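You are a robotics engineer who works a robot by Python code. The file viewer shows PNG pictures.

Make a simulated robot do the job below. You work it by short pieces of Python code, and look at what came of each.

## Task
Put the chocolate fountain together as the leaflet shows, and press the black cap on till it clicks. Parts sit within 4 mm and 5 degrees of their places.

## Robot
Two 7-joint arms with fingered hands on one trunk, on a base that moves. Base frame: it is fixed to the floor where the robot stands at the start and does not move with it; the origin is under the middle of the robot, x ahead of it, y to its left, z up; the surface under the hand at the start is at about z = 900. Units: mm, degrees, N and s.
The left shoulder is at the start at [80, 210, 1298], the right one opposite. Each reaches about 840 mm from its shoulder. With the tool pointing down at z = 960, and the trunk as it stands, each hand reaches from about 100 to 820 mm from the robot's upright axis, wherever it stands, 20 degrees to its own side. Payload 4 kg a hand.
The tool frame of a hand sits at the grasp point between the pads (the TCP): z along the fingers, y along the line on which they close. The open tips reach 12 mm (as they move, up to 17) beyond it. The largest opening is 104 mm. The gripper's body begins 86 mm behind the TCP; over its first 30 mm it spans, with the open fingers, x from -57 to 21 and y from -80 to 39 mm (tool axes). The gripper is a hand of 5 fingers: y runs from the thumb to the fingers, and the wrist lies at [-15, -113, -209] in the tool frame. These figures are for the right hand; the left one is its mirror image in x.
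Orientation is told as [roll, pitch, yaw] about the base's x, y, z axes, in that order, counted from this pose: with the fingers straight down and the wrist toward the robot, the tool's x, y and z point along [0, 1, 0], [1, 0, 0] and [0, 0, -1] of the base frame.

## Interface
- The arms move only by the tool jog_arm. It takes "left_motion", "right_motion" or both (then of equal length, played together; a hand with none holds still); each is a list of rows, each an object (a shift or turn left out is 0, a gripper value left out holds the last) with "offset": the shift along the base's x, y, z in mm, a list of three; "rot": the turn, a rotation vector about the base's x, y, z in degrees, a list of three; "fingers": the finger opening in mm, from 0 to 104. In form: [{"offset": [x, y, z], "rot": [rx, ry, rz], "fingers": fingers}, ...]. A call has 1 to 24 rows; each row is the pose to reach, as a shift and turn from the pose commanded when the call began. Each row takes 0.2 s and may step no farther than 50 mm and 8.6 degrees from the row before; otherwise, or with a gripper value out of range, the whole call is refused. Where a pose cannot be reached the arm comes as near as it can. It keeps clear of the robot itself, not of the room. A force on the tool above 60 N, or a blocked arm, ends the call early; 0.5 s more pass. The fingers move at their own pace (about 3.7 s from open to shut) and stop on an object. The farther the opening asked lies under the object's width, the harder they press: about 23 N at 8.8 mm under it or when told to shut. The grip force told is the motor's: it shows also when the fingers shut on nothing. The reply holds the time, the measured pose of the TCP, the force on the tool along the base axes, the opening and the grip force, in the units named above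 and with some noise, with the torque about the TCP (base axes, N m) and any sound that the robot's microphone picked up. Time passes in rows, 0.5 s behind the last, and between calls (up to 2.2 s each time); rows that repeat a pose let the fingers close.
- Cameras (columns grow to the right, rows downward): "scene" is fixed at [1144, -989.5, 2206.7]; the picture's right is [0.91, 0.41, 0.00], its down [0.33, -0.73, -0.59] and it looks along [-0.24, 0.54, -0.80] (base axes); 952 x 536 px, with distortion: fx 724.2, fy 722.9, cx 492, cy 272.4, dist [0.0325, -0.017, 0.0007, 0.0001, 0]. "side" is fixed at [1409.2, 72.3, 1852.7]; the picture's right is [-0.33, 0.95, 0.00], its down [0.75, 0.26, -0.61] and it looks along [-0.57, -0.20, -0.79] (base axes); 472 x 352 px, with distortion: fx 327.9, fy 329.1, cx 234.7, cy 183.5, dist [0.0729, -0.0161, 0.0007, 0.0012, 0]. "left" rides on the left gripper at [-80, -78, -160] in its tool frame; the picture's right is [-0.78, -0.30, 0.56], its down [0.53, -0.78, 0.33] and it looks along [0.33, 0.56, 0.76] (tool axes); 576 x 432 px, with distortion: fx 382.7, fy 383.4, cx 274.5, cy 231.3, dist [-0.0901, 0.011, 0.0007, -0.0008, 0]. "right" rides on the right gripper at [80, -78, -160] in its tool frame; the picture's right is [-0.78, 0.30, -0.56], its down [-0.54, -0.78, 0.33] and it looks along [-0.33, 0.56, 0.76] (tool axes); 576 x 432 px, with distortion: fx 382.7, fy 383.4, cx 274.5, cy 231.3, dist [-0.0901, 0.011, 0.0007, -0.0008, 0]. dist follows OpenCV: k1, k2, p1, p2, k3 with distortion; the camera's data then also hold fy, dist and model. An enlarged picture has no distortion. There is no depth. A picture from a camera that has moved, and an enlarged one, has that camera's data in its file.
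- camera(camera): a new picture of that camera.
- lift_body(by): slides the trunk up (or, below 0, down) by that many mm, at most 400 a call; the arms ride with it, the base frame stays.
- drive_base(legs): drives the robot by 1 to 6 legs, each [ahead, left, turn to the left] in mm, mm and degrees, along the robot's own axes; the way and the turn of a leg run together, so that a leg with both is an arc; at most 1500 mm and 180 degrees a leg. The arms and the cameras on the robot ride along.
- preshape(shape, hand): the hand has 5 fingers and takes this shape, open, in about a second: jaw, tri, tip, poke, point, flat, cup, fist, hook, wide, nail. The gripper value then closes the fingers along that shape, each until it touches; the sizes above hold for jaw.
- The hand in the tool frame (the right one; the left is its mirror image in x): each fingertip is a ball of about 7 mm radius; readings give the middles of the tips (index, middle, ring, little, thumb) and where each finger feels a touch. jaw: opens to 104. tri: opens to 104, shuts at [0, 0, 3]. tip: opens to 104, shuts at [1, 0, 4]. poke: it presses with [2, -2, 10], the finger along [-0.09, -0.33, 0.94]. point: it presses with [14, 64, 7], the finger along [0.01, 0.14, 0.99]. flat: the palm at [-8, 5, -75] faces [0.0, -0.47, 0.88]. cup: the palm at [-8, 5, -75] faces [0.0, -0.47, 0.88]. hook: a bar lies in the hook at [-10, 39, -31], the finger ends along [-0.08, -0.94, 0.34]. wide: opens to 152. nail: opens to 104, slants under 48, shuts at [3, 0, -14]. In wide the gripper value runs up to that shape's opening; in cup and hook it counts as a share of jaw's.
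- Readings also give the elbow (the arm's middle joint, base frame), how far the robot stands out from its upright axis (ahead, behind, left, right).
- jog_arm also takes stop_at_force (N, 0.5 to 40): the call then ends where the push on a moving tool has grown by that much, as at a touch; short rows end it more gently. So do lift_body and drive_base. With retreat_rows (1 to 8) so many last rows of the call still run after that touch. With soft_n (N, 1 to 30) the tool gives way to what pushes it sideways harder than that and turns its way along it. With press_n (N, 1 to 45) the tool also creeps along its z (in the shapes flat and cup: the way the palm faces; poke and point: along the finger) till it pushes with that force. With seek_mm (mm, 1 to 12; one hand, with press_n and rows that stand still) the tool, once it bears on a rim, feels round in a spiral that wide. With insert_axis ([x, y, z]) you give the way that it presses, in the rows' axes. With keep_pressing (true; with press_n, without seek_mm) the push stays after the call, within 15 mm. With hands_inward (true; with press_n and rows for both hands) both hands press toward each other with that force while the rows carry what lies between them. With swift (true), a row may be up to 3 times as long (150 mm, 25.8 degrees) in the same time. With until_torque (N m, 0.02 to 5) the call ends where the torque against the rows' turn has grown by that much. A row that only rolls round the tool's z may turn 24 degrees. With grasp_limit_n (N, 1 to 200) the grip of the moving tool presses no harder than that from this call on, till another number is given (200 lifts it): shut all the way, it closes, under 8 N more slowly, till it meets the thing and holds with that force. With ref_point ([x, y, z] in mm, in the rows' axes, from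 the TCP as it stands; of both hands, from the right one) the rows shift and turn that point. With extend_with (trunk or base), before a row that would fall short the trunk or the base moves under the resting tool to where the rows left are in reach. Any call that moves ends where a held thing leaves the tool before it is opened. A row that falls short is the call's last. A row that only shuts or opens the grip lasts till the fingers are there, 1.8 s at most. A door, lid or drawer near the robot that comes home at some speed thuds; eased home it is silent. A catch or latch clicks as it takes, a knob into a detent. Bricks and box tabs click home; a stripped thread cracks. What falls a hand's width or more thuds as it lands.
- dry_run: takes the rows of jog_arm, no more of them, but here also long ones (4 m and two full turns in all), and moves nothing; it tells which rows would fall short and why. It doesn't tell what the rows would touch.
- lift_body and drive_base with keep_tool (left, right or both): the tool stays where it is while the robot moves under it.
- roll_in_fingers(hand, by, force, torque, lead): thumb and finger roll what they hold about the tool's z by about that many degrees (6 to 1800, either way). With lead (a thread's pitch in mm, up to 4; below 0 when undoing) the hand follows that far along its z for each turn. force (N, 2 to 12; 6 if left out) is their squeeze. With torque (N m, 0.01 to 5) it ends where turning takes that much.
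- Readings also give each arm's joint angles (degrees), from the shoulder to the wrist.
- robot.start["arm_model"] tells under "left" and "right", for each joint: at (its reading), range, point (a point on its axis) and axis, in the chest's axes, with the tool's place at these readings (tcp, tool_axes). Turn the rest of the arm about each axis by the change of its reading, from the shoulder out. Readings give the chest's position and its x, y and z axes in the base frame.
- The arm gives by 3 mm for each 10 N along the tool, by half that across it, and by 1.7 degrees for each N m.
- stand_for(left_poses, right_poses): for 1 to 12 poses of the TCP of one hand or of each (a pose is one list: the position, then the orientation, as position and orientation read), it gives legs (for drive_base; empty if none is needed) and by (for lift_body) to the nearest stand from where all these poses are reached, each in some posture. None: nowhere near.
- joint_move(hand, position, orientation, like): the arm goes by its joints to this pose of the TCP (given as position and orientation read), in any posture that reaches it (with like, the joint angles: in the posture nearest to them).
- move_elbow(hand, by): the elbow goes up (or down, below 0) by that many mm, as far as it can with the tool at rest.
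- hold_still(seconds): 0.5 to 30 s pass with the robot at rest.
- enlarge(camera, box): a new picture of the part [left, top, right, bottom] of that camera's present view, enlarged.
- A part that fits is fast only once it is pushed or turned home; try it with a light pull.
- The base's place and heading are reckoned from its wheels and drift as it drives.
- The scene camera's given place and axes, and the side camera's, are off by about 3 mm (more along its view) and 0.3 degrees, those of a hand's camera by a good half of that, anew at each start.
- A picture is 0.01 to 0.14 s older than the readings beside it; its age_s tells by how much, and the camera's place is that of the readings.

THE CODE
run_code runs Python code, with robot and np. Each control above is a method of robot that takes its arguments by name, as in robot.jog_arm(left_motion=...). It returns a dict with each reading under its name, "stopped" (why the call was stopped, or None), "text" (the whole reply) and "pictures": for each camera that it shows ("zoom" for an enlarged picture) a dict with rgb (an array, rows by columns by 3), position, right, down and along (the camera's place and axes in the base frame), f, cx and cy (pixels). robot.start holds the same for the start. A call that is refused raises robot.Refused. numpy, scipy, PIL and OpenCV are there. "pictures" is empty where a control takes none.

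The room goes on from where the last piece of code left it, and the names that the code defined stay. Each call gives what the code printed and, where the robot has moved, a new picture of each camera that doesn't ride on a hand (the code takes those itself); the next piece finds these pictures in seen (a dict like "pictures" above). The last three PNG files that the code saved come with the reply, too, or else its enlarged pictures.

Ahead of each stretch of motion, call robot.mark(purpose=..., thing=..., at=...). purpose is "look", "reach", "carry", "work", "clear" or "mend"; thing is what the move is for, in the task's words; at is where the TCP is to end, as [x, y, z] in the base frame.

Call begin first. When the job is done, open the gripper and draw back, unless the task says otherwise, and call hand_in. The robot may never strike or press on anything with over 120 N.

Request:
begin()

```text
The code runs in /workdir/runs/start0.
time: 0.0
left_position: [484.4, 170.1, 1172.4]
left_orientation: [0.1, 0.1, 0.0]
left_wrist_force: [-0.9, -0.6, 0.8]
left_torque: [0.0, 0.02, 0.02]
left_finger_gap: 103.6
left_grip_force: 0.1
left_shape: jaw
left_fingertips: [[-6.2, 57.9, 2.7], [10.9, 59.2, 4.9], [28.0, 60.0, -0.1], [43.1, 56.1, -18.8], [-0.4, -59.5, 2.5]]
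left_joint angles: [-36.8, 59.7, 38.0, 112.3, -38.2, -115.4, -28.6]
left_elbow: [274.9, 50.5, 1134.1]
right_position: [484.9, -342.8, 1255.3]
right_orientation: [0.1, 0.2, 0.0]
right_wrist_force: [-1.0, 0.2, 0.6]
right_torque: [0.03, 0.01, 0.03]
right_finger_gap: 103.9
right_grip_force: 0.0
right_shape: jaw
right_fingertips: [[6.8, 58.4, 3.2], [-11.3, 58.7, 4.2], [-28.2, 58.8, -0.5], [-42.9, 57.0, -18.7], [0.1, -60.1, 1.8]]
right_joint angles: [56.1, 77.6, -34.9, 98.1, 60.9, -111.1, 17.8]
right_elbow: [231.7, -458.3, 1218.3]
trunk travel left (down, up): [-673.0, 167.0]
robot x, y, heading: [2.0, -2.9, -0.0]
stands out: [561.0, 270.0, 299.0, 530.0]
chest position: [4.1, -1.4, 1297.7]
chest axes: [[1.0, 0.0, -0.0026], [0.0, 1.0, 0.0012], [0.0026, -0.0012, 1.0]]
at 0 s; pictures: scene, side
```

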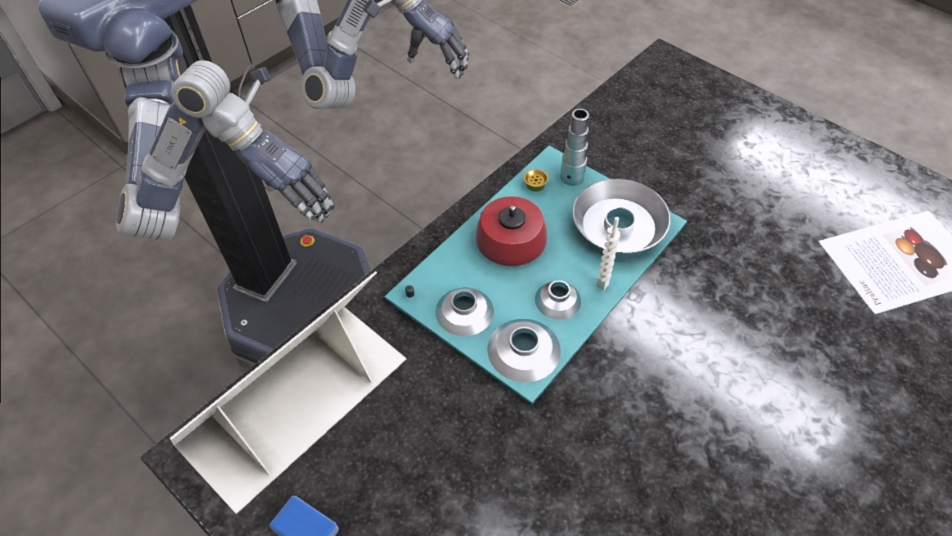

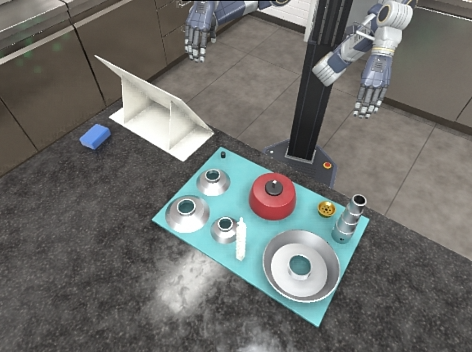

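```python
from PIL import Image
import json
print(robot.start.keys())
print(json.dumps(robot.start['arm_model'],default=str)[:4000])
def save(p,name):
    Image.fromarray(np.asarray(p['rgb']).astype(np.uint8)).save(name)
r=robot.camera(camera='right'); pr=r['pictures']['right']; save(pr,'r0.png')
print({k:v for k,v in pr.items() if k!='rgb'})
r=robot.camera(camera='left'); pl=r['pictures']['left']; save(pl,'l0.png')
print({k:v for k,v in pl.items() if k!='rgb'})
r=robot.enlarge(camera='scene',box=[370,90,710,420]); z=r['pictures']['zoom']; save(z,'z0.png')
print({k:v for k,v in z.items() if k!='rgb'}, z['rgb'].shape)
```

```text
dict_keys(['stopped', 'text', 'time', 'left_position', 'left_orientation', 'left_wrist_force', 'left_torque', 'left_finger_gap', 'left_grip_force', 'left_shape', 'left_fingertips', 'left_joint angles', 'left_elbow', 'right_position', 'right_orientation', 'right_wrist_force', 'right_torque', 'right_finger_gap', 'right_grip_force', 'right_shape', 'right_fingertips', 'right_joint angles', 'right_elbow', 'trunk travel left (down, up)', 'robot x, y, heading', 'stands out', 'chest position', 'chest axes', 'pictures', 'arm_model'])
{"left": {"at": [-36.81, 59.71, 38.04, 112.32, -38.22, -115.45, -28.62], "range": [[-107.0, 107.0], [-66.0, 124.0], [-147.0, 147.0], [2.0, 147.0], [-164.0, 164.0], [-115.0, 115.0], [-172.0, 172.0]], "point": [[76.4, 211.6, 70.0], [76.6, 211.5, 0.0], [139.0, 164.9, -45.1], [270.7, 51.0, -164.2], [288.3, 100.3, -81.2], [364.0, 188.8, 86.3], [406.4, 188.7, 30.5]], "axis": [[-0.0026, 0.0012, 1.0], [-0.5992, -0.8006, -0.0006], [-0.6926, 0.518, 0.502], [-0.2244, -0.8162, 0.5325], [-0.3711, -0.4337, -0.8211], [0.3812, -0.8775, 0.2911], [-0.6051, 0.0012, 0.7961]], "slides": [false, false, false, false, false, false, false], "tcp": [478.4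, 173.4, -122.5], "tool_axes": [[0.0001, 1.0, -0.0015], [1.0, -0.0001, 0.0041], [0.0041, -0.0015, -1.0]]}, "right": {"at": [56.1, 77.56, -34.94, 98.06, 60.86, -111.08, 17.76], "range": [[-107.0, 107.0], [-66.0, 124.0], [-147.0, 147.0], [2.0, 147.0], [-164.0, 164.0], [-115.0, 115.0], [-172.0, 172.0]], "point": [[76.4, -208.4, 70.5], [76.6, -208.5, 0.5], [125.7, -281.4, -18.6], [228.7, -455.2, -79.4], [263.4, -412.2, 1.7], [363.3, -353.9, 169.7], [405.6, -354.0, 114.0]], "axis": [[0.0026, -0.0012, -1.0], [-0.83, -0.5577, -0.0015], [0.5452, -0.8108, -0.213], [-0.6131, -0.5589, 0.5584], [0.4897, 0.2857, 0.8237], [0.243, -0.9521, 0.1858], [0.6052, -0.0009, -0.7961]], "slides": [false, false, false, false, false, false, false], "tcp": [477.6, -339.1, -39.1], "tool_axes": [[-0.0002, 1.0, -0.0013], [1.0, 0.0002, 0.0043], [0.0043, -0.0013, -1.0]]}}
{'position': array([ 406.9, -263.8, 1415.9]), 'right': array([ 0.2968, -0.7767,  0.5557]), 'down': array([-0.7764, -0.535 , -0.333 ]), 'along': array([ 0.5559, -0.3326, -0.7618]), 'f': 382.7, 'cx': 274.5, 'cy': 231.3, 'fy': 383.4, 'dist': array([-0.0901,  0.011 ,  0.0007, -0.0008,  0.    ]), 'model': 'radial', 'age_s': 0.033}
{'position': array([ 406.2,   90.8, 1333.5]), 'right': array([-0.2967, -0.7756, -0.5572]), 'down': array([-0.7771,  0.5352, -0.3311]), 'along': array([ 0.555 ,  0.3347, -0.7615]), 'f': 382.7, 'cx': 274.5, 'cy': 231.3, 'fy': 383.4, 'dist': array([-0.0901,  0.011 ,  0.0007, -0.0008,  0.    ]), 'model': 'radial', 'age_s': 0.031}
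{'position': array([1144. , -989.5, 2206.7]), 'right': array([0.9117, 0.4108, 0.    ]), 'down': array([ 0.3304, -0.7332, -0.5944]), 'along': array([-0.2442,  0.5419, -0.8042]), 'f': 1177.8, 'cx': 398.3, 'cy': 296.6, 'age_s': 0.026} (537, 952, 3)
at 0 s; pictures: r0.png, l0.png, z0.png
```

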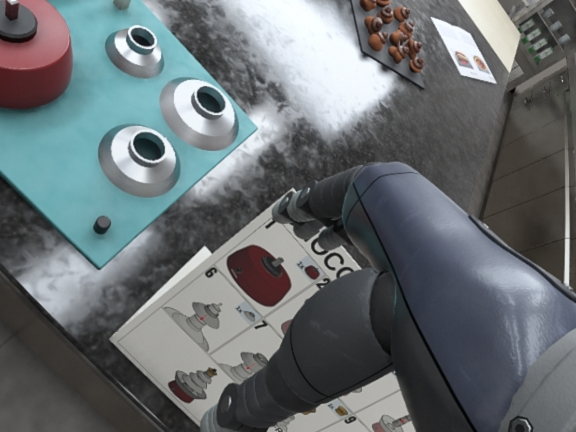

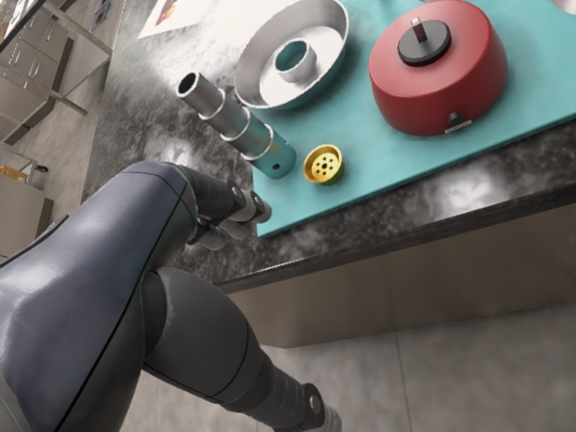

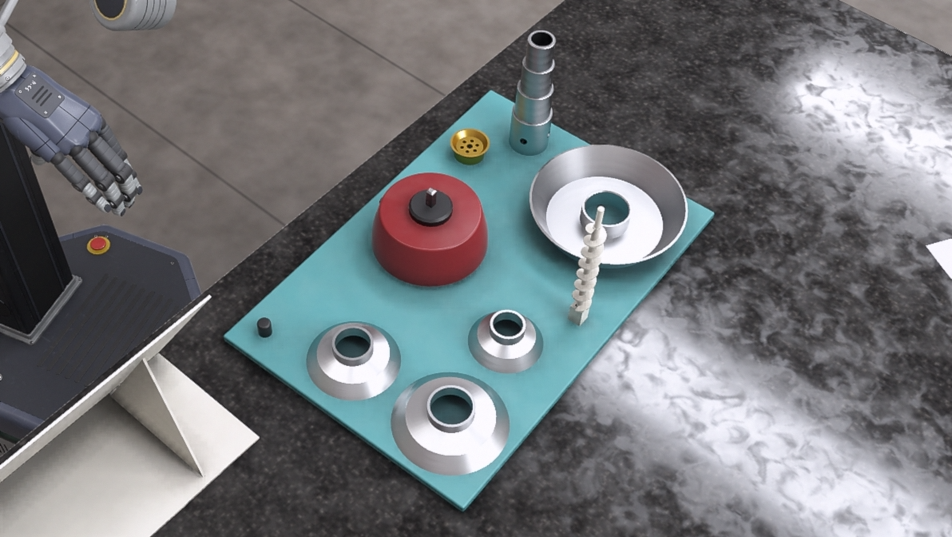

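```python
def zoom(cam,box,name=None):
    r=robot.enlarge(camera=cam,box=box); z=r['pictures']['zoom']
    if name: save(z,name)
    return z
z1=zoom('right',[100,180,420,432],'z1.png'); print(z1['rgb'].shape)
z2=zoom('right',[140,280,290,432],'z2.png')
z3=zoom('right',[290,340,440,432],'z3.png')
```

```text
(435, 576, 3)
at 0 s; pictures: z1.png, z2.png, z3.png
```

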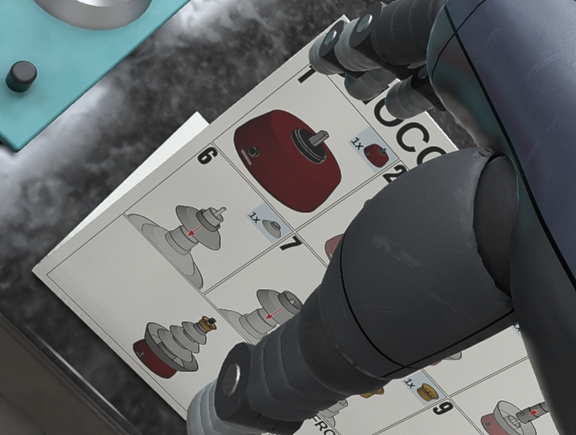

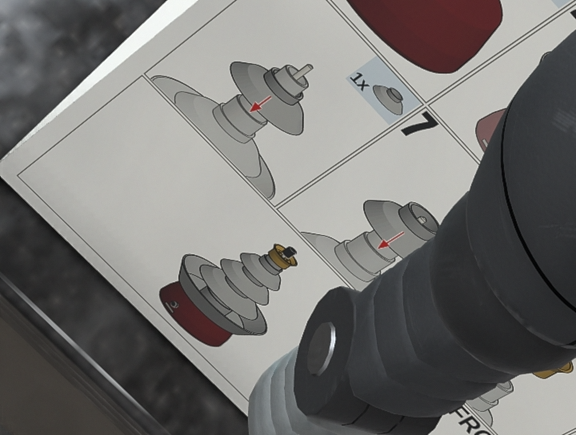

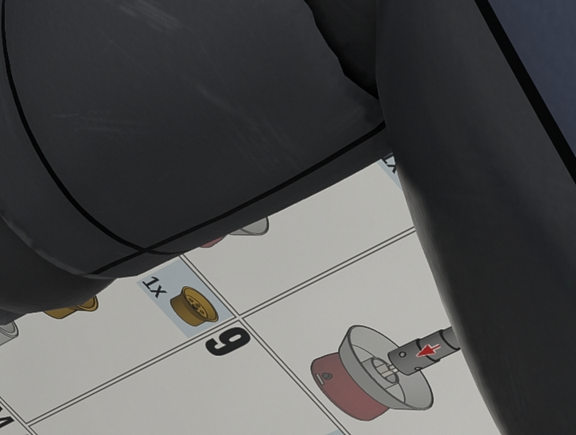

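```python
import cv2
from scipy.spatial.transform import Rotation as Rot
from scipy.optimize import least_squares
def camR(p): return np.array([p['right'],p['down'],p['along']],float)
def K(p): return np.array([[p['f'],0,p['cx']],[0,p.get('fy',p['f']),p['cy']],[0,0,1.]])
def D(p): return np.array(p.get('dist',np.zeros(5)),float)
def proj(p,X):
    X=np.atleast_2d(np.array(X,float)); Xc=(X-p['position'])@camR(p).T
    uv,_=cv2.projectPoints(Xc.reshape(-1,1,3),np.zeros(3),np.zeros(3),K(p),D(p)); return uv.reshape(-1,2)
def ray(p,uv):
    n=cv2.undistortPoints(np.array(uv,float).reshape(-1,1,2),K(p),D(p)).reshape(-1,2)
    d=np.c_[n,np.ones(len(n))]@camR(p); return d/np.linalg.norm(d,axis=1,keepdims=True)
def onz(p,uv,z):
    d=ray(p,uv); t=(z-p['position'][2])/d[:,2]; return np.squeeze(p['position']+d*t[:,None])
def tri(obs):
    A=np.zeros((3,3));b=np.zeros(3)
    for p,uv in obs:
        d=ray(p,uv)[0];M=np.eye(3)-np.outer(d,d);A+=M;b+=M@p['position']
    X=np.linalg.solve(A,b)
    res=[np.linalg.norm(np.cross(X-p['position'],ray(p,uv)[0])) for p,uv in obs]
    return X.round(1),np.round(res,1)
np.set_printoptions(suppress=True,precision=2,linewidth=150)
S0=robot.start['pictures']['scene'];D0=robot.start['pictures']['side']
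za=zoom('scene',[460,95,690,275],'za.png')
zb=zoom('scene',[390,255,620,390],'zb.png')
zc=zoom('side',[145,135,375,330],'zc.png'); print(zc['rgb'].shape)
```

```text
(351, 472, 3)
at 0 s; pictures: za.png, zb.png, zc.png
```

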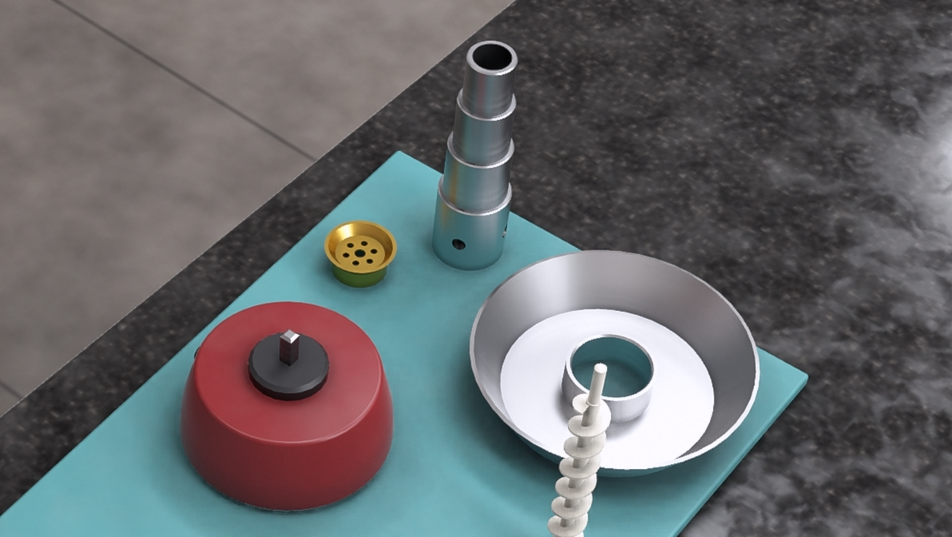

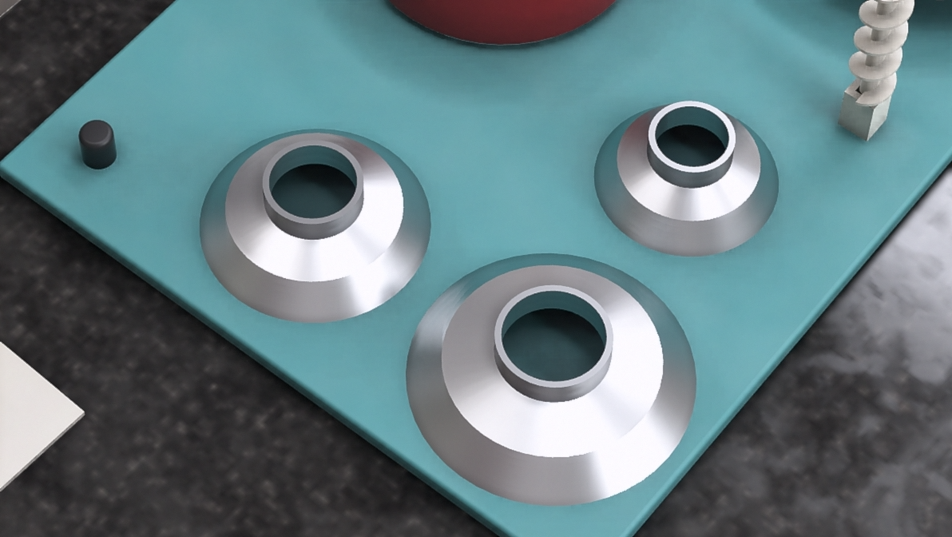

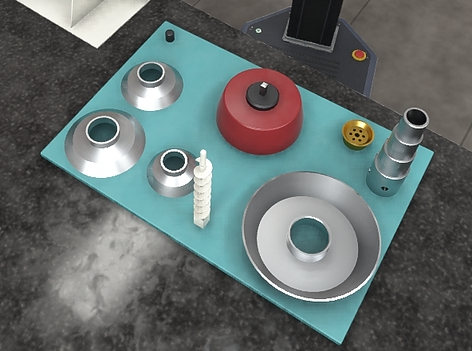

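```python
print('tower top',tri([(za,(492,56)),(zc,(416,117)),(pl,(187,84))]))
print('shaft top',tri([(za,(290,336)),(zc,(264,85)),(pl,(416,19))]))
print('crown',tri([(za,(360,254)),(zc,(357,135)),(pl,(324,166))]))
print('bowl collar',tri([(za,(610,367)),(zc,(310,234)),(pl,(292,54))]))
print('auger top',tri([(za,(601,368)),(zc,(203,151))]))
print('cap',tri([(zb,(97,130)),(zc,(170,33)),(pr,(103,222))]))
print('mid',tri([(zb,(313,181)),(zc,(151,72)),(pr,(147,147))]))
print('big',tri([(zb,(553,336)),(zc,(102,128)),(pr,(209,99))]))
print('small',tri([(zb,(692,135)),(zc,(174,160)),(pr,(141,38))]))
print('mat corner',tri([(za,(399,151)),(zc,(434,152)),(pl,(258,236))]))
print('mat corner',tri([(za,(807,375)),(zc,(341,343))]))
print('mat corner',tri([(z,(224,337)),(zc,(165,21)),(pr,(99,267))]))
print('mat corner',tri([(z,(463,509)),(zc,(41,154)),(pr,(257,128))]))
print('leaf top L',tri([(S0,(376,272)),(D0,(213,130)),(pr,(293,188))]))
print('leaf top R',tri([(S0,(171,438)),(D0,(95,56))]))
print('leaf base',onz(S0,[(405,359),(236,512),(141,458),(659,39)],900), onz(pr,[(110,341)],900))
zd=zoom('scene',[560,205,660,300],'zd.png')
ze=zoom('left',[360,0,520,140],'ze.png')
zf=zoom('left',[165,50,365,200],'zf.png')
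```

```text
tower top (array([ 813.6,  225.9, 1113.9]), array([3.9, 3.1, 1.2]))
shaft top (array([ 757. ,  -16.3, 1023.1]), array([3.8, 4. , 1.4]))
crown (array([742.5, 165.1, 930.3]), array([3.3, 3. , 0.7]))
bowl collar (array([966.9, 121.7, 943.7]), array([2.9, 3.2, 2.7]))
auger top (array([ 989.1,  -53.2, 1138.4]), array([2.5, 2.5]))
cap (array([ 617.4, -245.4,  933.3]), array([5.1, 4.5, 1.7]))
mid (array([ 742. , -237.2,  950.6]), array([3.5, 3.5, 0.7]))
big (array([ 893.7, -271.9,  951.7]), array([2.2, 3.3, 1.6]))
small (array([ 912.9, -128. ,  950.6]), array([3.6, 2.8, 1.7]))
mat corner (array([722.1, 305. , 913.7]), array([3.6, 2.8, 2. ]))
mat corner (array([1106.1,  206.7,  910.7]), array([2.7, 2.7]))
mat corner (array([ 570.6, -274.4,  911.3]), array([4. , 3.5, 1.3]))
mat corner (array([ 955.7, -374. ,  906.9]), array([3.6, 3.3, 0.8]))
leaf top L (array([ 642.8, -330.6, 1115.1]), array([30.6, 77.7, 63.8]))
leaf top R (array([ 515.6, -775.8, 1162.3]), array([5.3, 5.3]))
leaf base [[ 675.13 -385.09  900.  ]
 [ 548.56 -784.98  900.  ]
 [ 325.62 -773.53  900.  ]
 [ 843.19  869.24  900.  ]] [ 499.5  -332.79  900.  ]
at 0 s; pictures: zd.png, ze.png, zf.png
```

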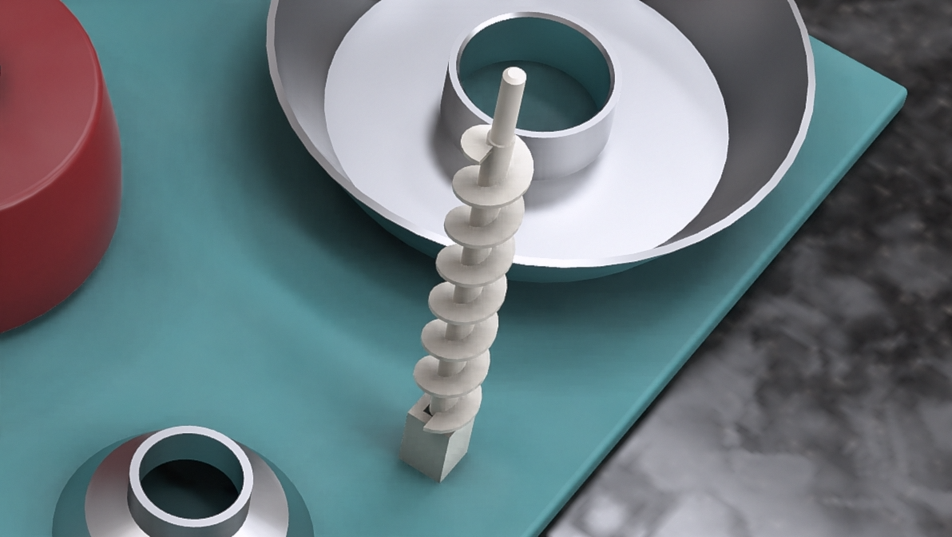

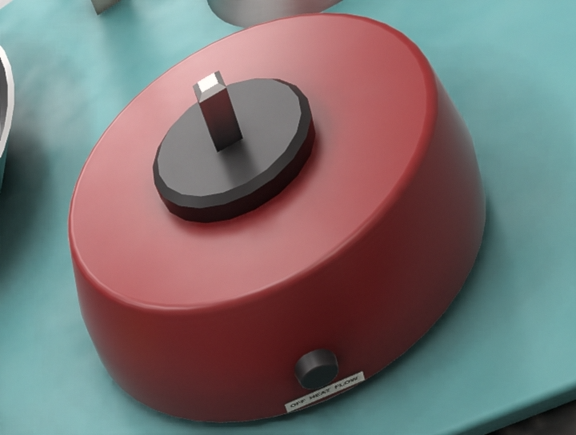

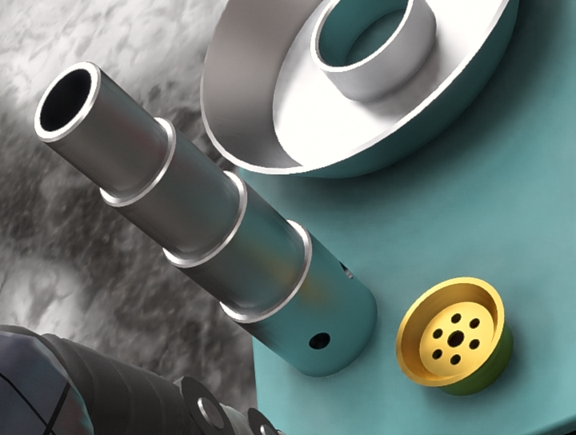

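```python
SZ={'scene':(952,536),'side':(472,352),'left':(576,432),'right':(576,432)}
def look(cam,X,mag=6,p=None,name=None):
    if p is None: p=robot.camera(camera=cam)['pictures'][cam]
    u,v=proj(p,X)[0];W,H=SZ[cam];w,h=W/mag,H/mag
    u=min(max(u,w/2),W-w/2);v=min(max(v,h/2),H-h/2)
    z=zoom(cam,[int(round(u-w/2)),int(round(v-h/2)),int(round(u+w/2)),int(round(v+h/2))],name); z['cam']=cam
    return z
P0={'scene':S0,'side':D0,'left':pl,'right':pr}
ctr={'tower':(813,226,1010),'base':(757,-16,980),'crown':(742,165,925),'bowl':(967,122,940),'auger':(989,-53,1025),'cap':(617,-245,922),'mid':(742,-237,930),'big':(894,-272,930),'small':(913,-128,930)}
Z={}
for k,c in ctr.items():
    Z[k,'scene']=look('scene',c,6,S0)
    Z[k,'side']=look('side',c,6 if k!='bowl' else 4.5,D0)
for k,m in [('tower',3),('base',3),('crown',6),('bowl',3.5)]: Z[k,'left']=look('left',ctr[k],m,pl)
for k,m in [('cap',6),('mid',5),('big',5),('small',6),('base',3.5)]: Z[k,'right']=look('right',ctr[k],m,pr)
def sheet(ps,name,cols=2):
    ims=[np.asarray(p['rgb'] if isinstance(p,dict) else p).astype(np.uint8) for p in ps]
    h=max(i.shape[0] for i in ims);w=max(i.shape[1] for i in ims);rows=-(-len(ims)//cols)
    o=np.zeros((h*rows,w*cols,3),np.uint8)
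    for n,i in enumerate(ims): o[n//cols*h:n//cols*h+i.shape[0],n%cols*w:n%cols*w+i.shape[1]]=i
    Image.fromarray(o).save(name); return w,h
print(sheet([Z['tower','scene'],Z['base','scene'],Z['auger','scene'],Z['cap','scene']],'a.png'))
print(sheet([Z[k,'side'] for k in ctr],'b.png',3))
print(sheet([Z[k] for k in Z if k[1] in('left','right')],'c.png',3))
```

```text
(952, 537)
(472, 351)
(576, 435)
at 0 s; pictures: a.png, b.png, c.png
```

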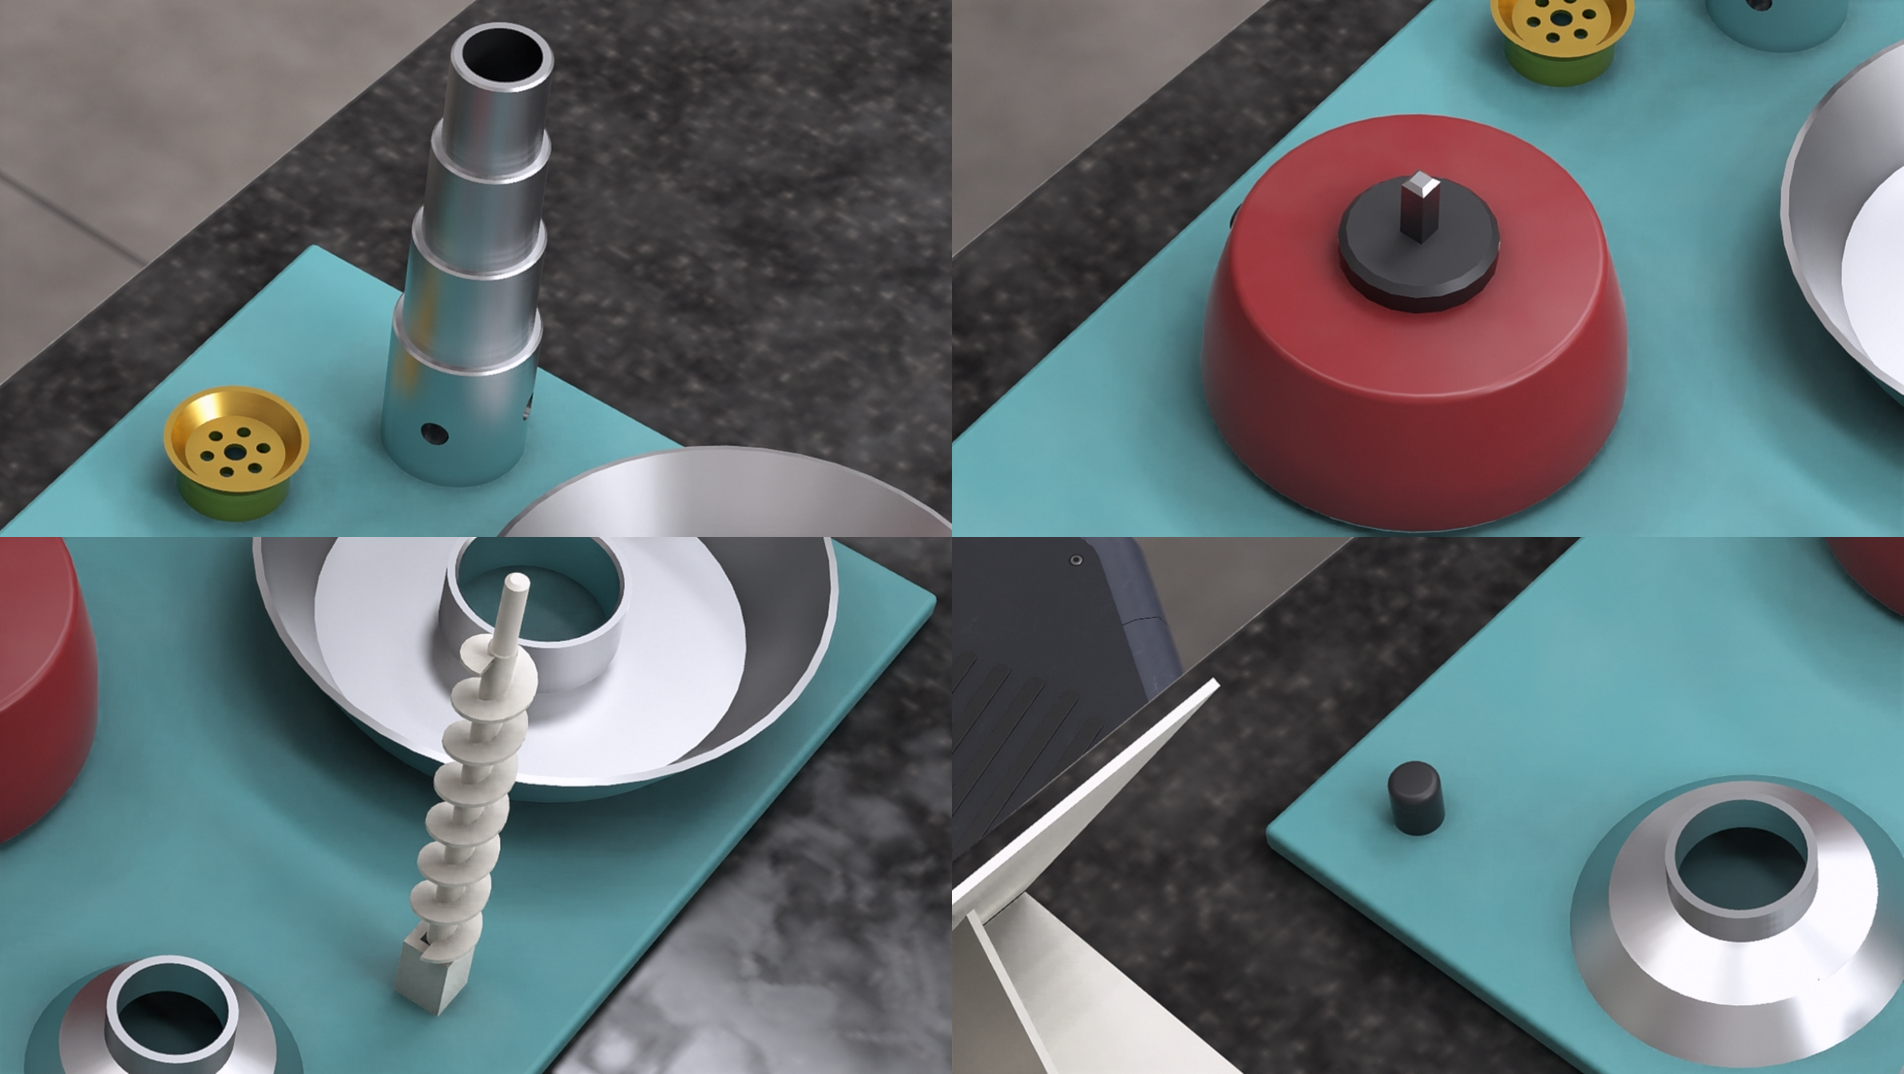

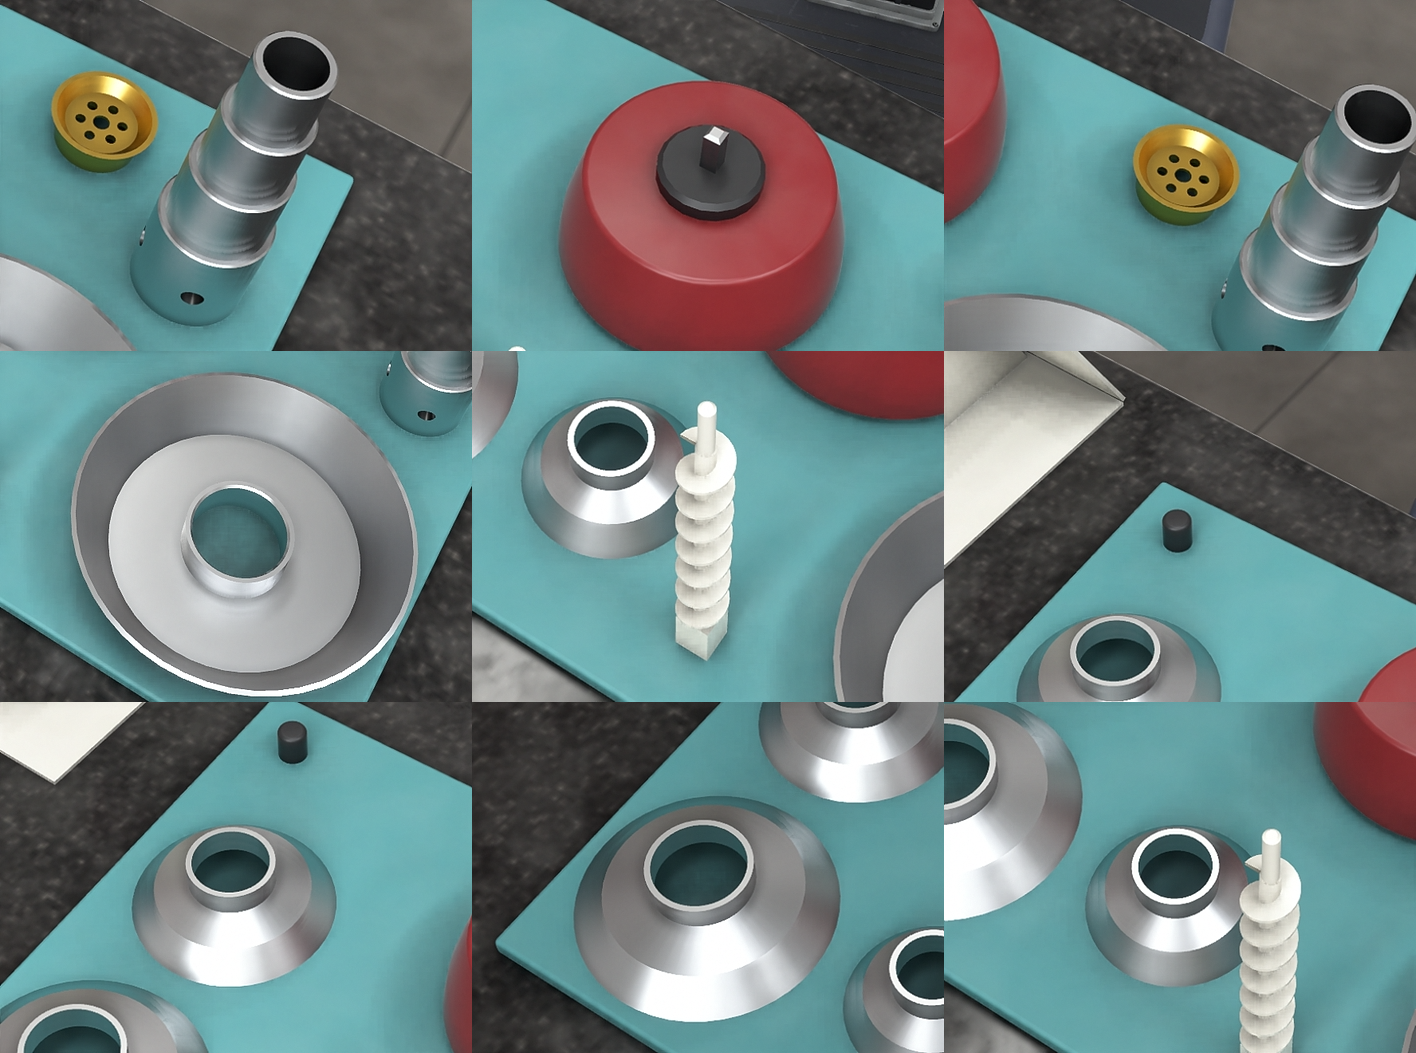

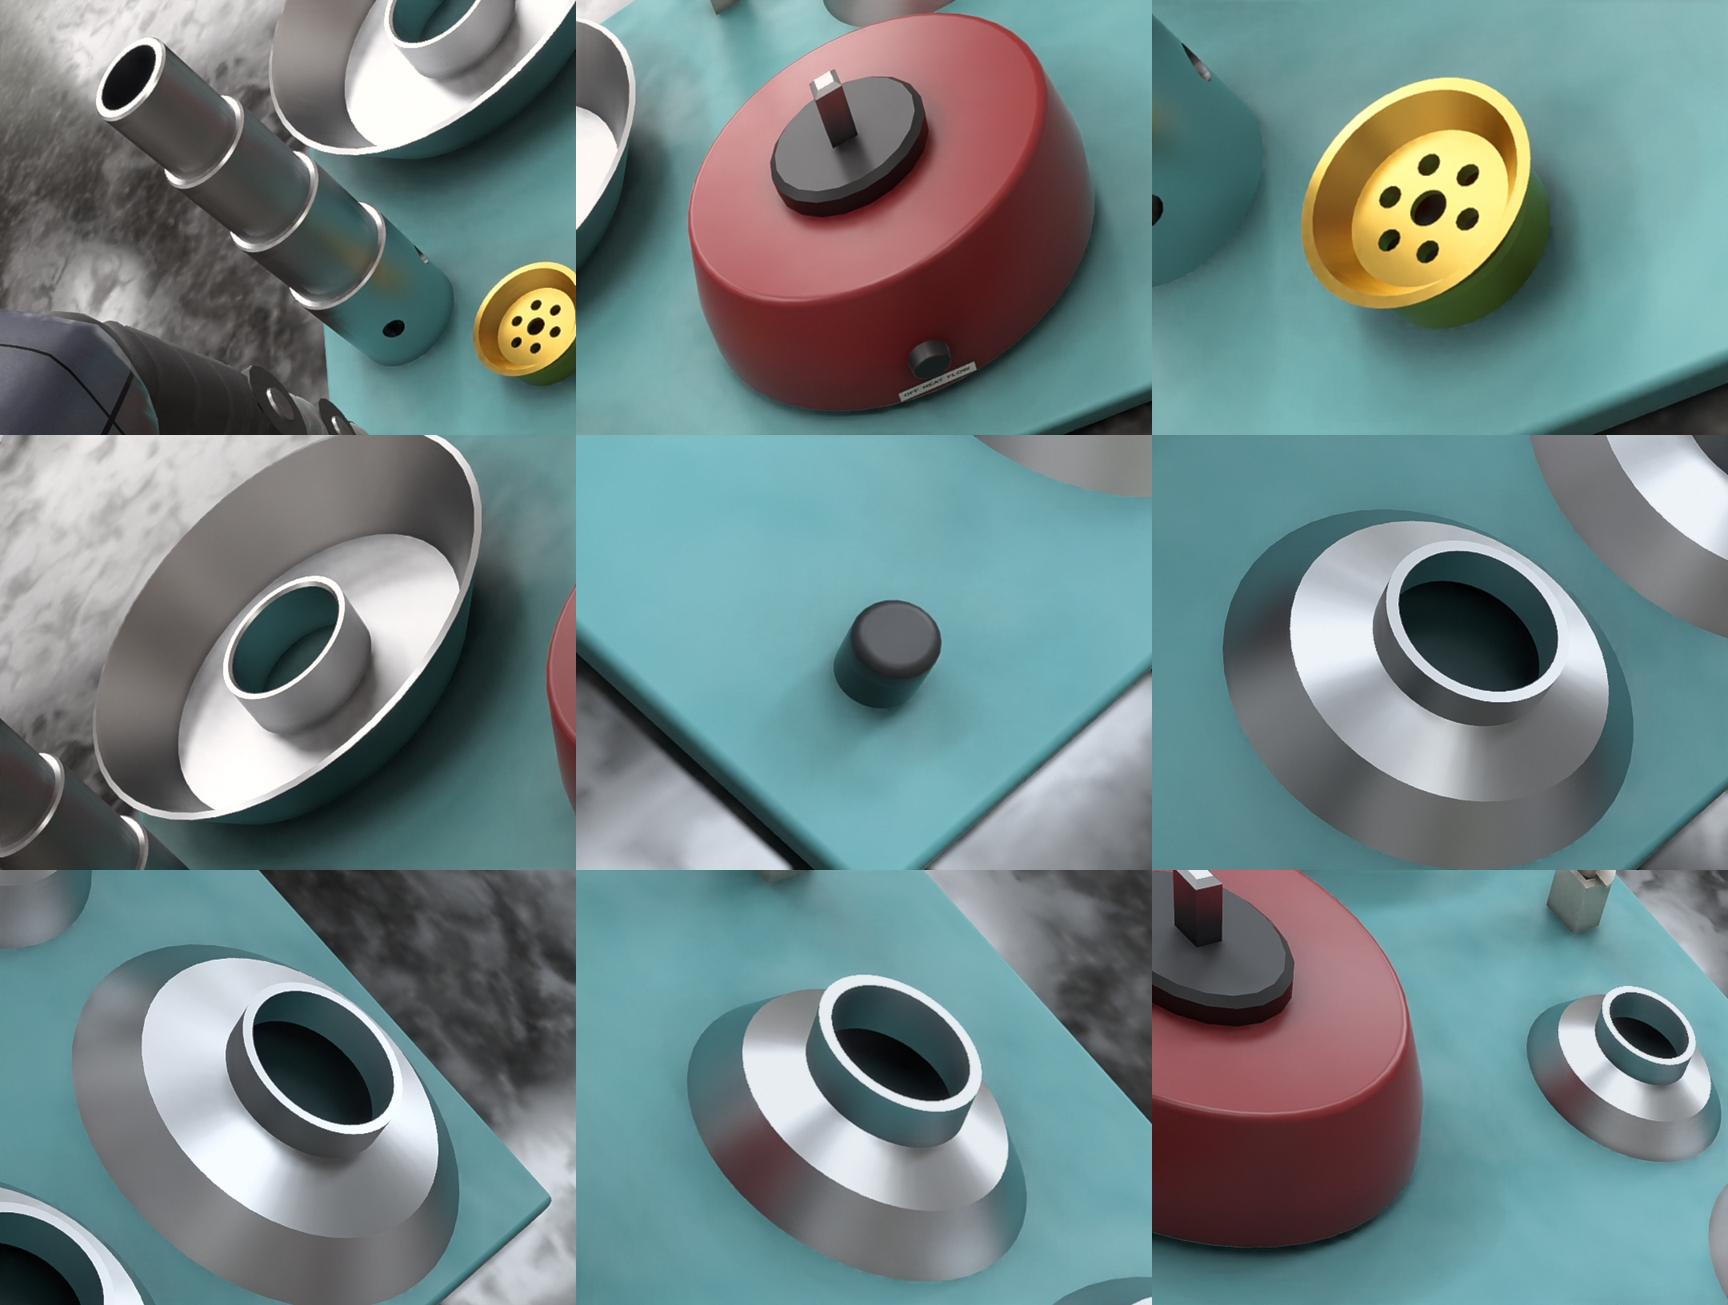

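```python
from scipy.ndimage import map_coordinates, gaussian_filter
for q in (za,zb,zd,z): q['cam']='scene'
for c,p in P0.items(): p['cam']=c
CAL={c:np.zeros(6) for c in SZ}
def cor(p,cal=None):
    c=(cal or CAL)[p['cam']];R=camR(p);q=dict(p)
    q['position']=p['position']+c[:3]@R
    R2=Rot.from_rotvec(np.radians(c[3:])).as_matrix()@R
    q['right'],q['down'],q['along']=R2;return q
pts={'tower':[(Z['tower','scene'],(502.5,55)),(Z['tower','side'],(296,64)),(Z['tower','left'],(130,80))],
'crown':[(Z['tower','scene'],(235,452)),(Z['tower','side'],(101.5,122.5)),(Z['crown','left'],(276.5,207.5))],
'shaft':[(Z['base','scene'],(469,178.5)),(Z['base','side'],(244,132.5)),(Z['base','left'],(249,79))],
'auger':[(Z['auger','scene'],(517,43)),(Z['auger','side'],(235,57))],
'small':[(Z['auger','scene'],(172,472)),(Z['auger','side'],(139,87)),(Z['small','right'],(324,173))],
'cap':[(Z['cap','scene'],(462,242)),(Z['cap','side'],(233,168)),(Z['cap','right'],(321,200))],
'mid':[(Z['cap','scene'],(789,318)),(Z['cap','side'],(171.5,299)),(Z['mid','right'],(326,186))],
'big':[(zb,(553,336)),(Z['big','side'],(227,164)),(Z['big','right'],(323,188))],
'bowl':[(za,(610,367)),(Z['bowl','side'],(239.5,181)),(Z['bowl','left'],(285,203))]}
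cams=list(SZ);sig={'scene':[3,3,5,.3,.3,.3],'side':[3,3,5,.3,.3,.3],'left':[1.8,1.8,2.5,.2,.2,.2],'right':[1.8,1.8,2.5,.2,.2,.2]}
def f(x):
    cal={c:x[6*i:6*i+6] for i,c in enumerate(cams)};r=[cal[c]/sig[c] for c in cams]
    for j,(k,o) in enumerate(pts.items()):
        for p,uv in o: r.append((proj(cor(p,cal),x[24+3*j:27+3*j])[0]-uv)/1.5)
    return np.concatenate(r)
x0=np.r_[np.zeros(24),np.concatenate([tri(o)[0] for o in pts.values()])]
s=least_squares(f,x0);print(s.cost,np.abs(s.fun[24:]).max())
for i,c in enumerate(cams): CAL[c]=s.x[6*i:6*i+6];print(c,CAL[c])
PT={k:s.x[24+3*j:27+3*j] for j,k in enumerate(pts)};print(PT)
# radius,height of points on a surface of revolution: silhouettes/near points
def circ_from(p,c,uvs,z0,r0):
    q=cor(p)
    g=lambda x:np.linalg.norm(np.atleast_2d(onz(q,uvs,x[0]))[:,:2]-c[:2],axis=1)-x[1]
    s=least_squares(g,[z0,r0]);return s.x.round(1),s.fun.round(1)
T=Z['tower','scene']
for nm,u in [('in',[(463,55),(543,55),(503,28),(502,82)]),('out',[(451,58),(554,60),(500,93)]),('s3',[(431,146),(551,148),(490,184)]),('s2',[(412,232),(547,238),(478,280)]),('s1',[(393,320),(542,325),(465,373)]),('bot',[(381,432),(525,445),(453,486)])]:
    print('tower',nm,circ_from(T,PT['tower'],u,1000,20))
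for nm,u in [('rim',[(164,437),(309,440),(236,386),(236,492)]),('bot',[(178,482),(289,485),(234,521)]),('floor',[(186,452),(285,452),(235,416)])]:
    print('crown',nm,circ_from(T,PT['crown'],u,930,20))
T=Z['base','scene']
for nm,u in [('bosstop',[(395,230),(541,230),(468,285)]),('boss',[(387,236),(548,236),(468,297)]),('bossbot',[(388,252),(547,252),(468,312)]),('top',[(280,252),(656,252),(467,114),(467,397)]),('bot',[(250,365),(676,365),(465,531)])]:
    print('base',nm,circ_from(T,PT['shaft'],u,990,30))
T=Z['cap','scene']
for nm,u in [('in',[(723,318),(856,318),(789,262),(789,373)]),('out',[(713,318),(865,318),(789,255),(789,381)]),('colbot',[(716,345),(866,345),(790,405)]),('knee',[(657,355),(926,355),(790,468),(790,245)]),('bot',[(618,385),(795,531),(790,237)])]:
    print('mid',nm,circ_from(T,PT['mid'],u,940,30))
print('cap',circ_from(T,PT['cap'],[(440,280),(493,278),(467,298)],910,8))
```

```text
2.3594294193241536 0.6879178149699025
scene [ 0.31  1.08  1.24  0.17 -0.12  0.07]
side [ 0.65 -0.27 -0.9  -0.04  0.05 -0.19]
left [ 0.12  0.    0.01  0.09 -0.01  0.  ]
right [ 0.12 -0.05 -0.5  -0.01 -0.01 -0.07]
{'tower': array([ 815.94,  225.77, 1110.94]), 'crown': array([744.32, 164.76, 927.  ]), 'shaft': array([ 757.76,  -16.72, 1021.88]), 'auger': array([ 990.91,  -54.34, 1137.06]), 'small': array([ 916.37, -129.86,  950.58]), 'cap': array([ 618.99, -247.33,  932.77]), 'mid': array([ 745.22, -239.1 ,  950.53]), 'big': array([ 897.06, -273.58,  950.05]), 'bowl': array([969.8 , 122.05, 939.4 ])}
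tower in (array([1111.3,   14.8]), array([-0.4,  0.3, -0. ,  0.1]))
tower out (array([1018.1,   99.3]), array([  4.6,  10.2, -14.8]))
tower s3 (array([959.1, 112.1]), array([  4.8,  11.6, -16.4]))
tower s2 (array([1021.7,   26.1]), array([-0.3,  0.2,  0.1]))
tower s1 (array([974.7,  29.5]), array([-0.,  0.,  0.]))
tower bot (array([910.5,  29.5]), array([-0.3,  0.3,  0. ]))
crown rim (array([934.4,  29. ]), array([-0.1, -0. ,  0.1,  0.1]))
crown bot (array([910.4,  22.5]), array([-0.1,  0.1,  0. ]))
crown floor (array([926.7,  19.9]), array([-0.,  0., -0.]))
base bosstop (array([994.,  27.]), array([-0.3,  0.3,  0. ]))
base boss (array([990.5,  29.8]), array([-0.2,  0.2,  0. ]))
base bossbot (array([981.7,  29.6]), array([-0.4,  0.4,  0. ]))
base top (array([981. ,  69.6]), array([-0.1,  1.1, -0.5, -0.4]))
base bot (array([916.9,  81.9]), array([-0.3,  0.2,  0. ]))
mid in (array([950.8,  23.2]), array([-0.3,  0.1,  0.1,  0.1]))
mid out (array([950.6,  26.5]), array([-0.,  0.,  0.,  0.]))
mid colbot (array([935.1,  26.3]), array([-0.3,  0.3, -0. ]))
mid knee (array([927.2,  47.3]), array([-0.1,  0.4, -0.2, -0.1]))
mid bot (array([910.5,  62.3]), array([-0.3,  0.2,  0.2]))
cap (array([911.7,   9.7]), array([ 0.2, -0.3,  0.1]))
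at 0 s; pictures: none, as the robot has not moved
```

```python
def circ(c,r,a,ax=None):
    a=np.radians(a);P=np.c_[r*np.cos(a),r*np.sin(a),0*a]
    if ax is not None: P=Rot.align_vectors([ax],[[0,0,1]])[0].apply(P)
    return P+np.array(c,float)
def edges(p,uv,n,w=4):
    if '_g' not in p: p['_g']=gaussian_filter(np.asarray(p['rgb']).astype(float),(0.8,0.8,0))
    im=p['_g'];t=np.arange(-w-1,w+1.01,0.25);P=uv[:,None,:]+t[None,:,None]*n[:,None,:]
    v=np.stack([map_coordinates(im[...,c],[P[...,1],P[...,0]],order=1,mode='nearest') for c in range(3)],-1)
    g=np.linalg.norm(v[:,8:]-v[:,:-8],axis=2);tt=t[4:-4];g2=g*np.exp(-0.5*(tt/(w*0.9))**2)
    i=g2.argmax(1);H,W=im.shape[:2]
    ok=(g.max(1)>10)&(uv[:,0]>3)&(uv[:,0]<W-3)&(uv[:,1]>3)&(uv[:,1]<H-3)
    return (uv+tt[i][:,None]*n),ok
def arc(p,c,kind):
    a0=np.degrees(np.arctan2(*(p['position'][:2]-np.array(c)[:2])[::-1]))
    if isinstance(kind,str): kind={'all':(-180,177),'near':(-85,85),'far':(95,265)}[kind]
    return a0+np.arange(kind[0],kind[1]+.1,3)
def cedges(p,c,r,kind='all',w=4,ax=None):
    q=cor(p);a=arc(q,c,kind);uv=proj(q,circ(c,r,a,ax));d=proj(q,circ(c,r,a+.5,ax))-uv
    n=np.c_[d[:,1],-d[:,0]];n/=np.linalg.norm(n,axis=1,keepdims=True)
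    e,ok=edges(p,uv,n,w);return a[ok],e[ok],n[ok]
def fitrev(ps,xy,cs,ws=(5,3,2)):
    x=np.r_[xy,np.ravel([c[:2] for c in cs])].astype(float)
    for w in ws:
        E=[(cor(p),j,cedges(p,[x[0],x[1],x[2+2*j]],x[3+2*j],c[2],w)) for p in ps for j,c in enumerate(cs)]
        def g(x): return np.concatenate([((proj(q,circ([x[0],x[1],x[2+2*j]],x[3+2*j],a))-e)*n).sum(1) for q,j,(a,e,n) in E if len(a)])
        s=least_squares(g,x,loss='cauchy',f_scale=.7);x=s.x
    return x[:2],x[2:].reshape(-1,2),np.median(np.abs(s.fun))
def draw(p,circs,pts=(),col=(255,0,255)):
    im=np.ascontiguousarray(np.asarray(p['rgb']).astype(np.uint8)).copy();q=cor(p)
    for cc in circs:
        c,r=cc[:2];ax=cc[2] if len(cc)>2 else None
        for u in proj(q,circ(c,r,np.arange(0,360,6.),ax)):
            if np.abs(u).max()<5000: cv2.circle(im,(int(round(u[0]*8)),int(round(u[1]*8))),6,col,-1,cv2.LINE_AA,3)
    for X in pts:
        u=proj(q,X)[0]
        if np.abs(u).max()<5000: cv2.drawMarker(im,(int(round(u[0])),int(round(u[1]))),(0,255,0),cv2.MARKER_CROSS,8,1)
    return im
spec={'tower':((816,225.8),[(1111,14.8,'all'),(1109,19,'near'),(1067,22.5,'near'),(1021.7,26,'near'),(974.7,29.5,'near'),(910.5,29.5,'near')]),
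'crown':((744.3,164.8),[(934.4,29,'all'),(934.4,26,'all'),(926.7,4.5,'all'),(910.5,22.5,(-50,50))]),
'mid':((745.2,-239.1),[(950.6,23.2,'all'),(950.6,26.5,'all'),(935,26.5,'near'),(927.2,47.3,'near'),(910.5,62.3,'near')]),
'big':((897,-273.6),[(950.6,26.7,'all'),(950.6,30,'all'),(935,30,'near'),(927.2,57,'near'),(910.5,75,'near')]),
'small':((916.4,-129.9),[(950.6,19.7,'all'),(950.6,23,'all'),(935,23,'near'),(927.2,38,'near'),(910.5,50,'near')]),
'bowl':((969.8,122),[(939.4,31,'all'),(939.4,34,'all'),(913,34,'near'),(913,80,'far'),(960,105,'all')]),
'base':((757.8,-16.7),[(994,27,'near'),(990.5,29.8,'near'),(981.7,29.7,'near')])}
ims=[];FIT={}
for k,(xy,cs) in spec.items():
    ps=[Z[kk] for kk in Z if kk[0]==k];FIT[k]=fitrev(ps,xy,cs,(9,5,3,2) if k=='bowl' else (4,3,2));print(k,FIT[k][0],FIT[k][1].round(1).tolist(),FIT[k][2].round(2))
    if k in('tower','bowl','big','small'): ims.append(draw(ps[0],[([*FIT[k][0],zz],rr) for zz,rr in FIT[k][1]]))
sheet(ims,'a.png')
def crop(p,X,half,s=5):
    u=proj(cor(p),X)[0];x0,y0=int(u[0])-half,int(u[1])-half
    M=np.array([[s,0,-x0*s],[0,s,-y0*s]],float)
    q={k:v for k,v in p.items() if k!='_g'};q['rgb']=cv2.warpAffine(np.asarray(p['rgb']).astype(np.uint8),M,(2*half*s,2*half*s),flags=cv2.INTER_CUBIC)
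    q['f']=p['f']*s;q['fy']=p.get('fy',p['f'])*s;q['cx']=(p['cx']-x0)*s;q['cy']=(p['cy']-y0)*s;return q
Z['sock','right']=look('right',(991,-54,920),6,pr);Z['shaft','left']=look('left',(758,-17,1010),6,pl);Z['shaft','right']=look('right',(758,-17,1010),6,pr)
CR=[crop(Z['auger','scene'],(991,-54,925),60,4),crop(Z['auger','side'],(991,-54,925),60,4),crop(Z['sock','right'],(991,-54,925),80,3),crop(Z['base','scene'],(758,-17,1010),60,4),crop(Z['shaft','left'],(758,-17,1010),120,2),crop(Z['shaft','right'],(758,-17,1010),120,2)]
sheet(CR,'b.png',3)
```

```text
tower [816.25 225.2 ] [[1112.0, 14.8], [1111.0, 19.1], [1068.9, 22.7], [1022.7, 26.2], [974.2, 29.6], [911.0, 29.7]] 0.24
crown [744.23 164.82] [[935.3, 29.1], [935.3, 26.0], [927.3, 4.6], [910.8, 22.8]] 0.25
mid [ 745.4  -239.32] [[951.3, 23.1], [951.2, 26.6], [936.2, 26.6], [928.2, 47.3], [911.0, 62.0]] 0.24
big [ 897.08 -273.72] [[951.0, 26.6], [951.0, 30.1], [935.7, 30.0], [927.9, 56.8], [910.8, 75.1]] 0.24
small [ 916.43 -130.08] [[951.0, 19.6], [951.0, 23.1], [935.8, 23.0], [927.9, 38.5], [910.9, 50.1]] 0.24
bowl [969.9  122.38] [[941.1, 32.1], [941.1, 32.1], [914.7, 35.2], [913.9, 82.9], [954.4, 107.2]] 0.25
base [757.62 -16.71] [[993.6, 27.1], [990.7, 30.1], [981.5, 30.0]] 0.26
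at 0 s; pictures: a.png, b.png
```

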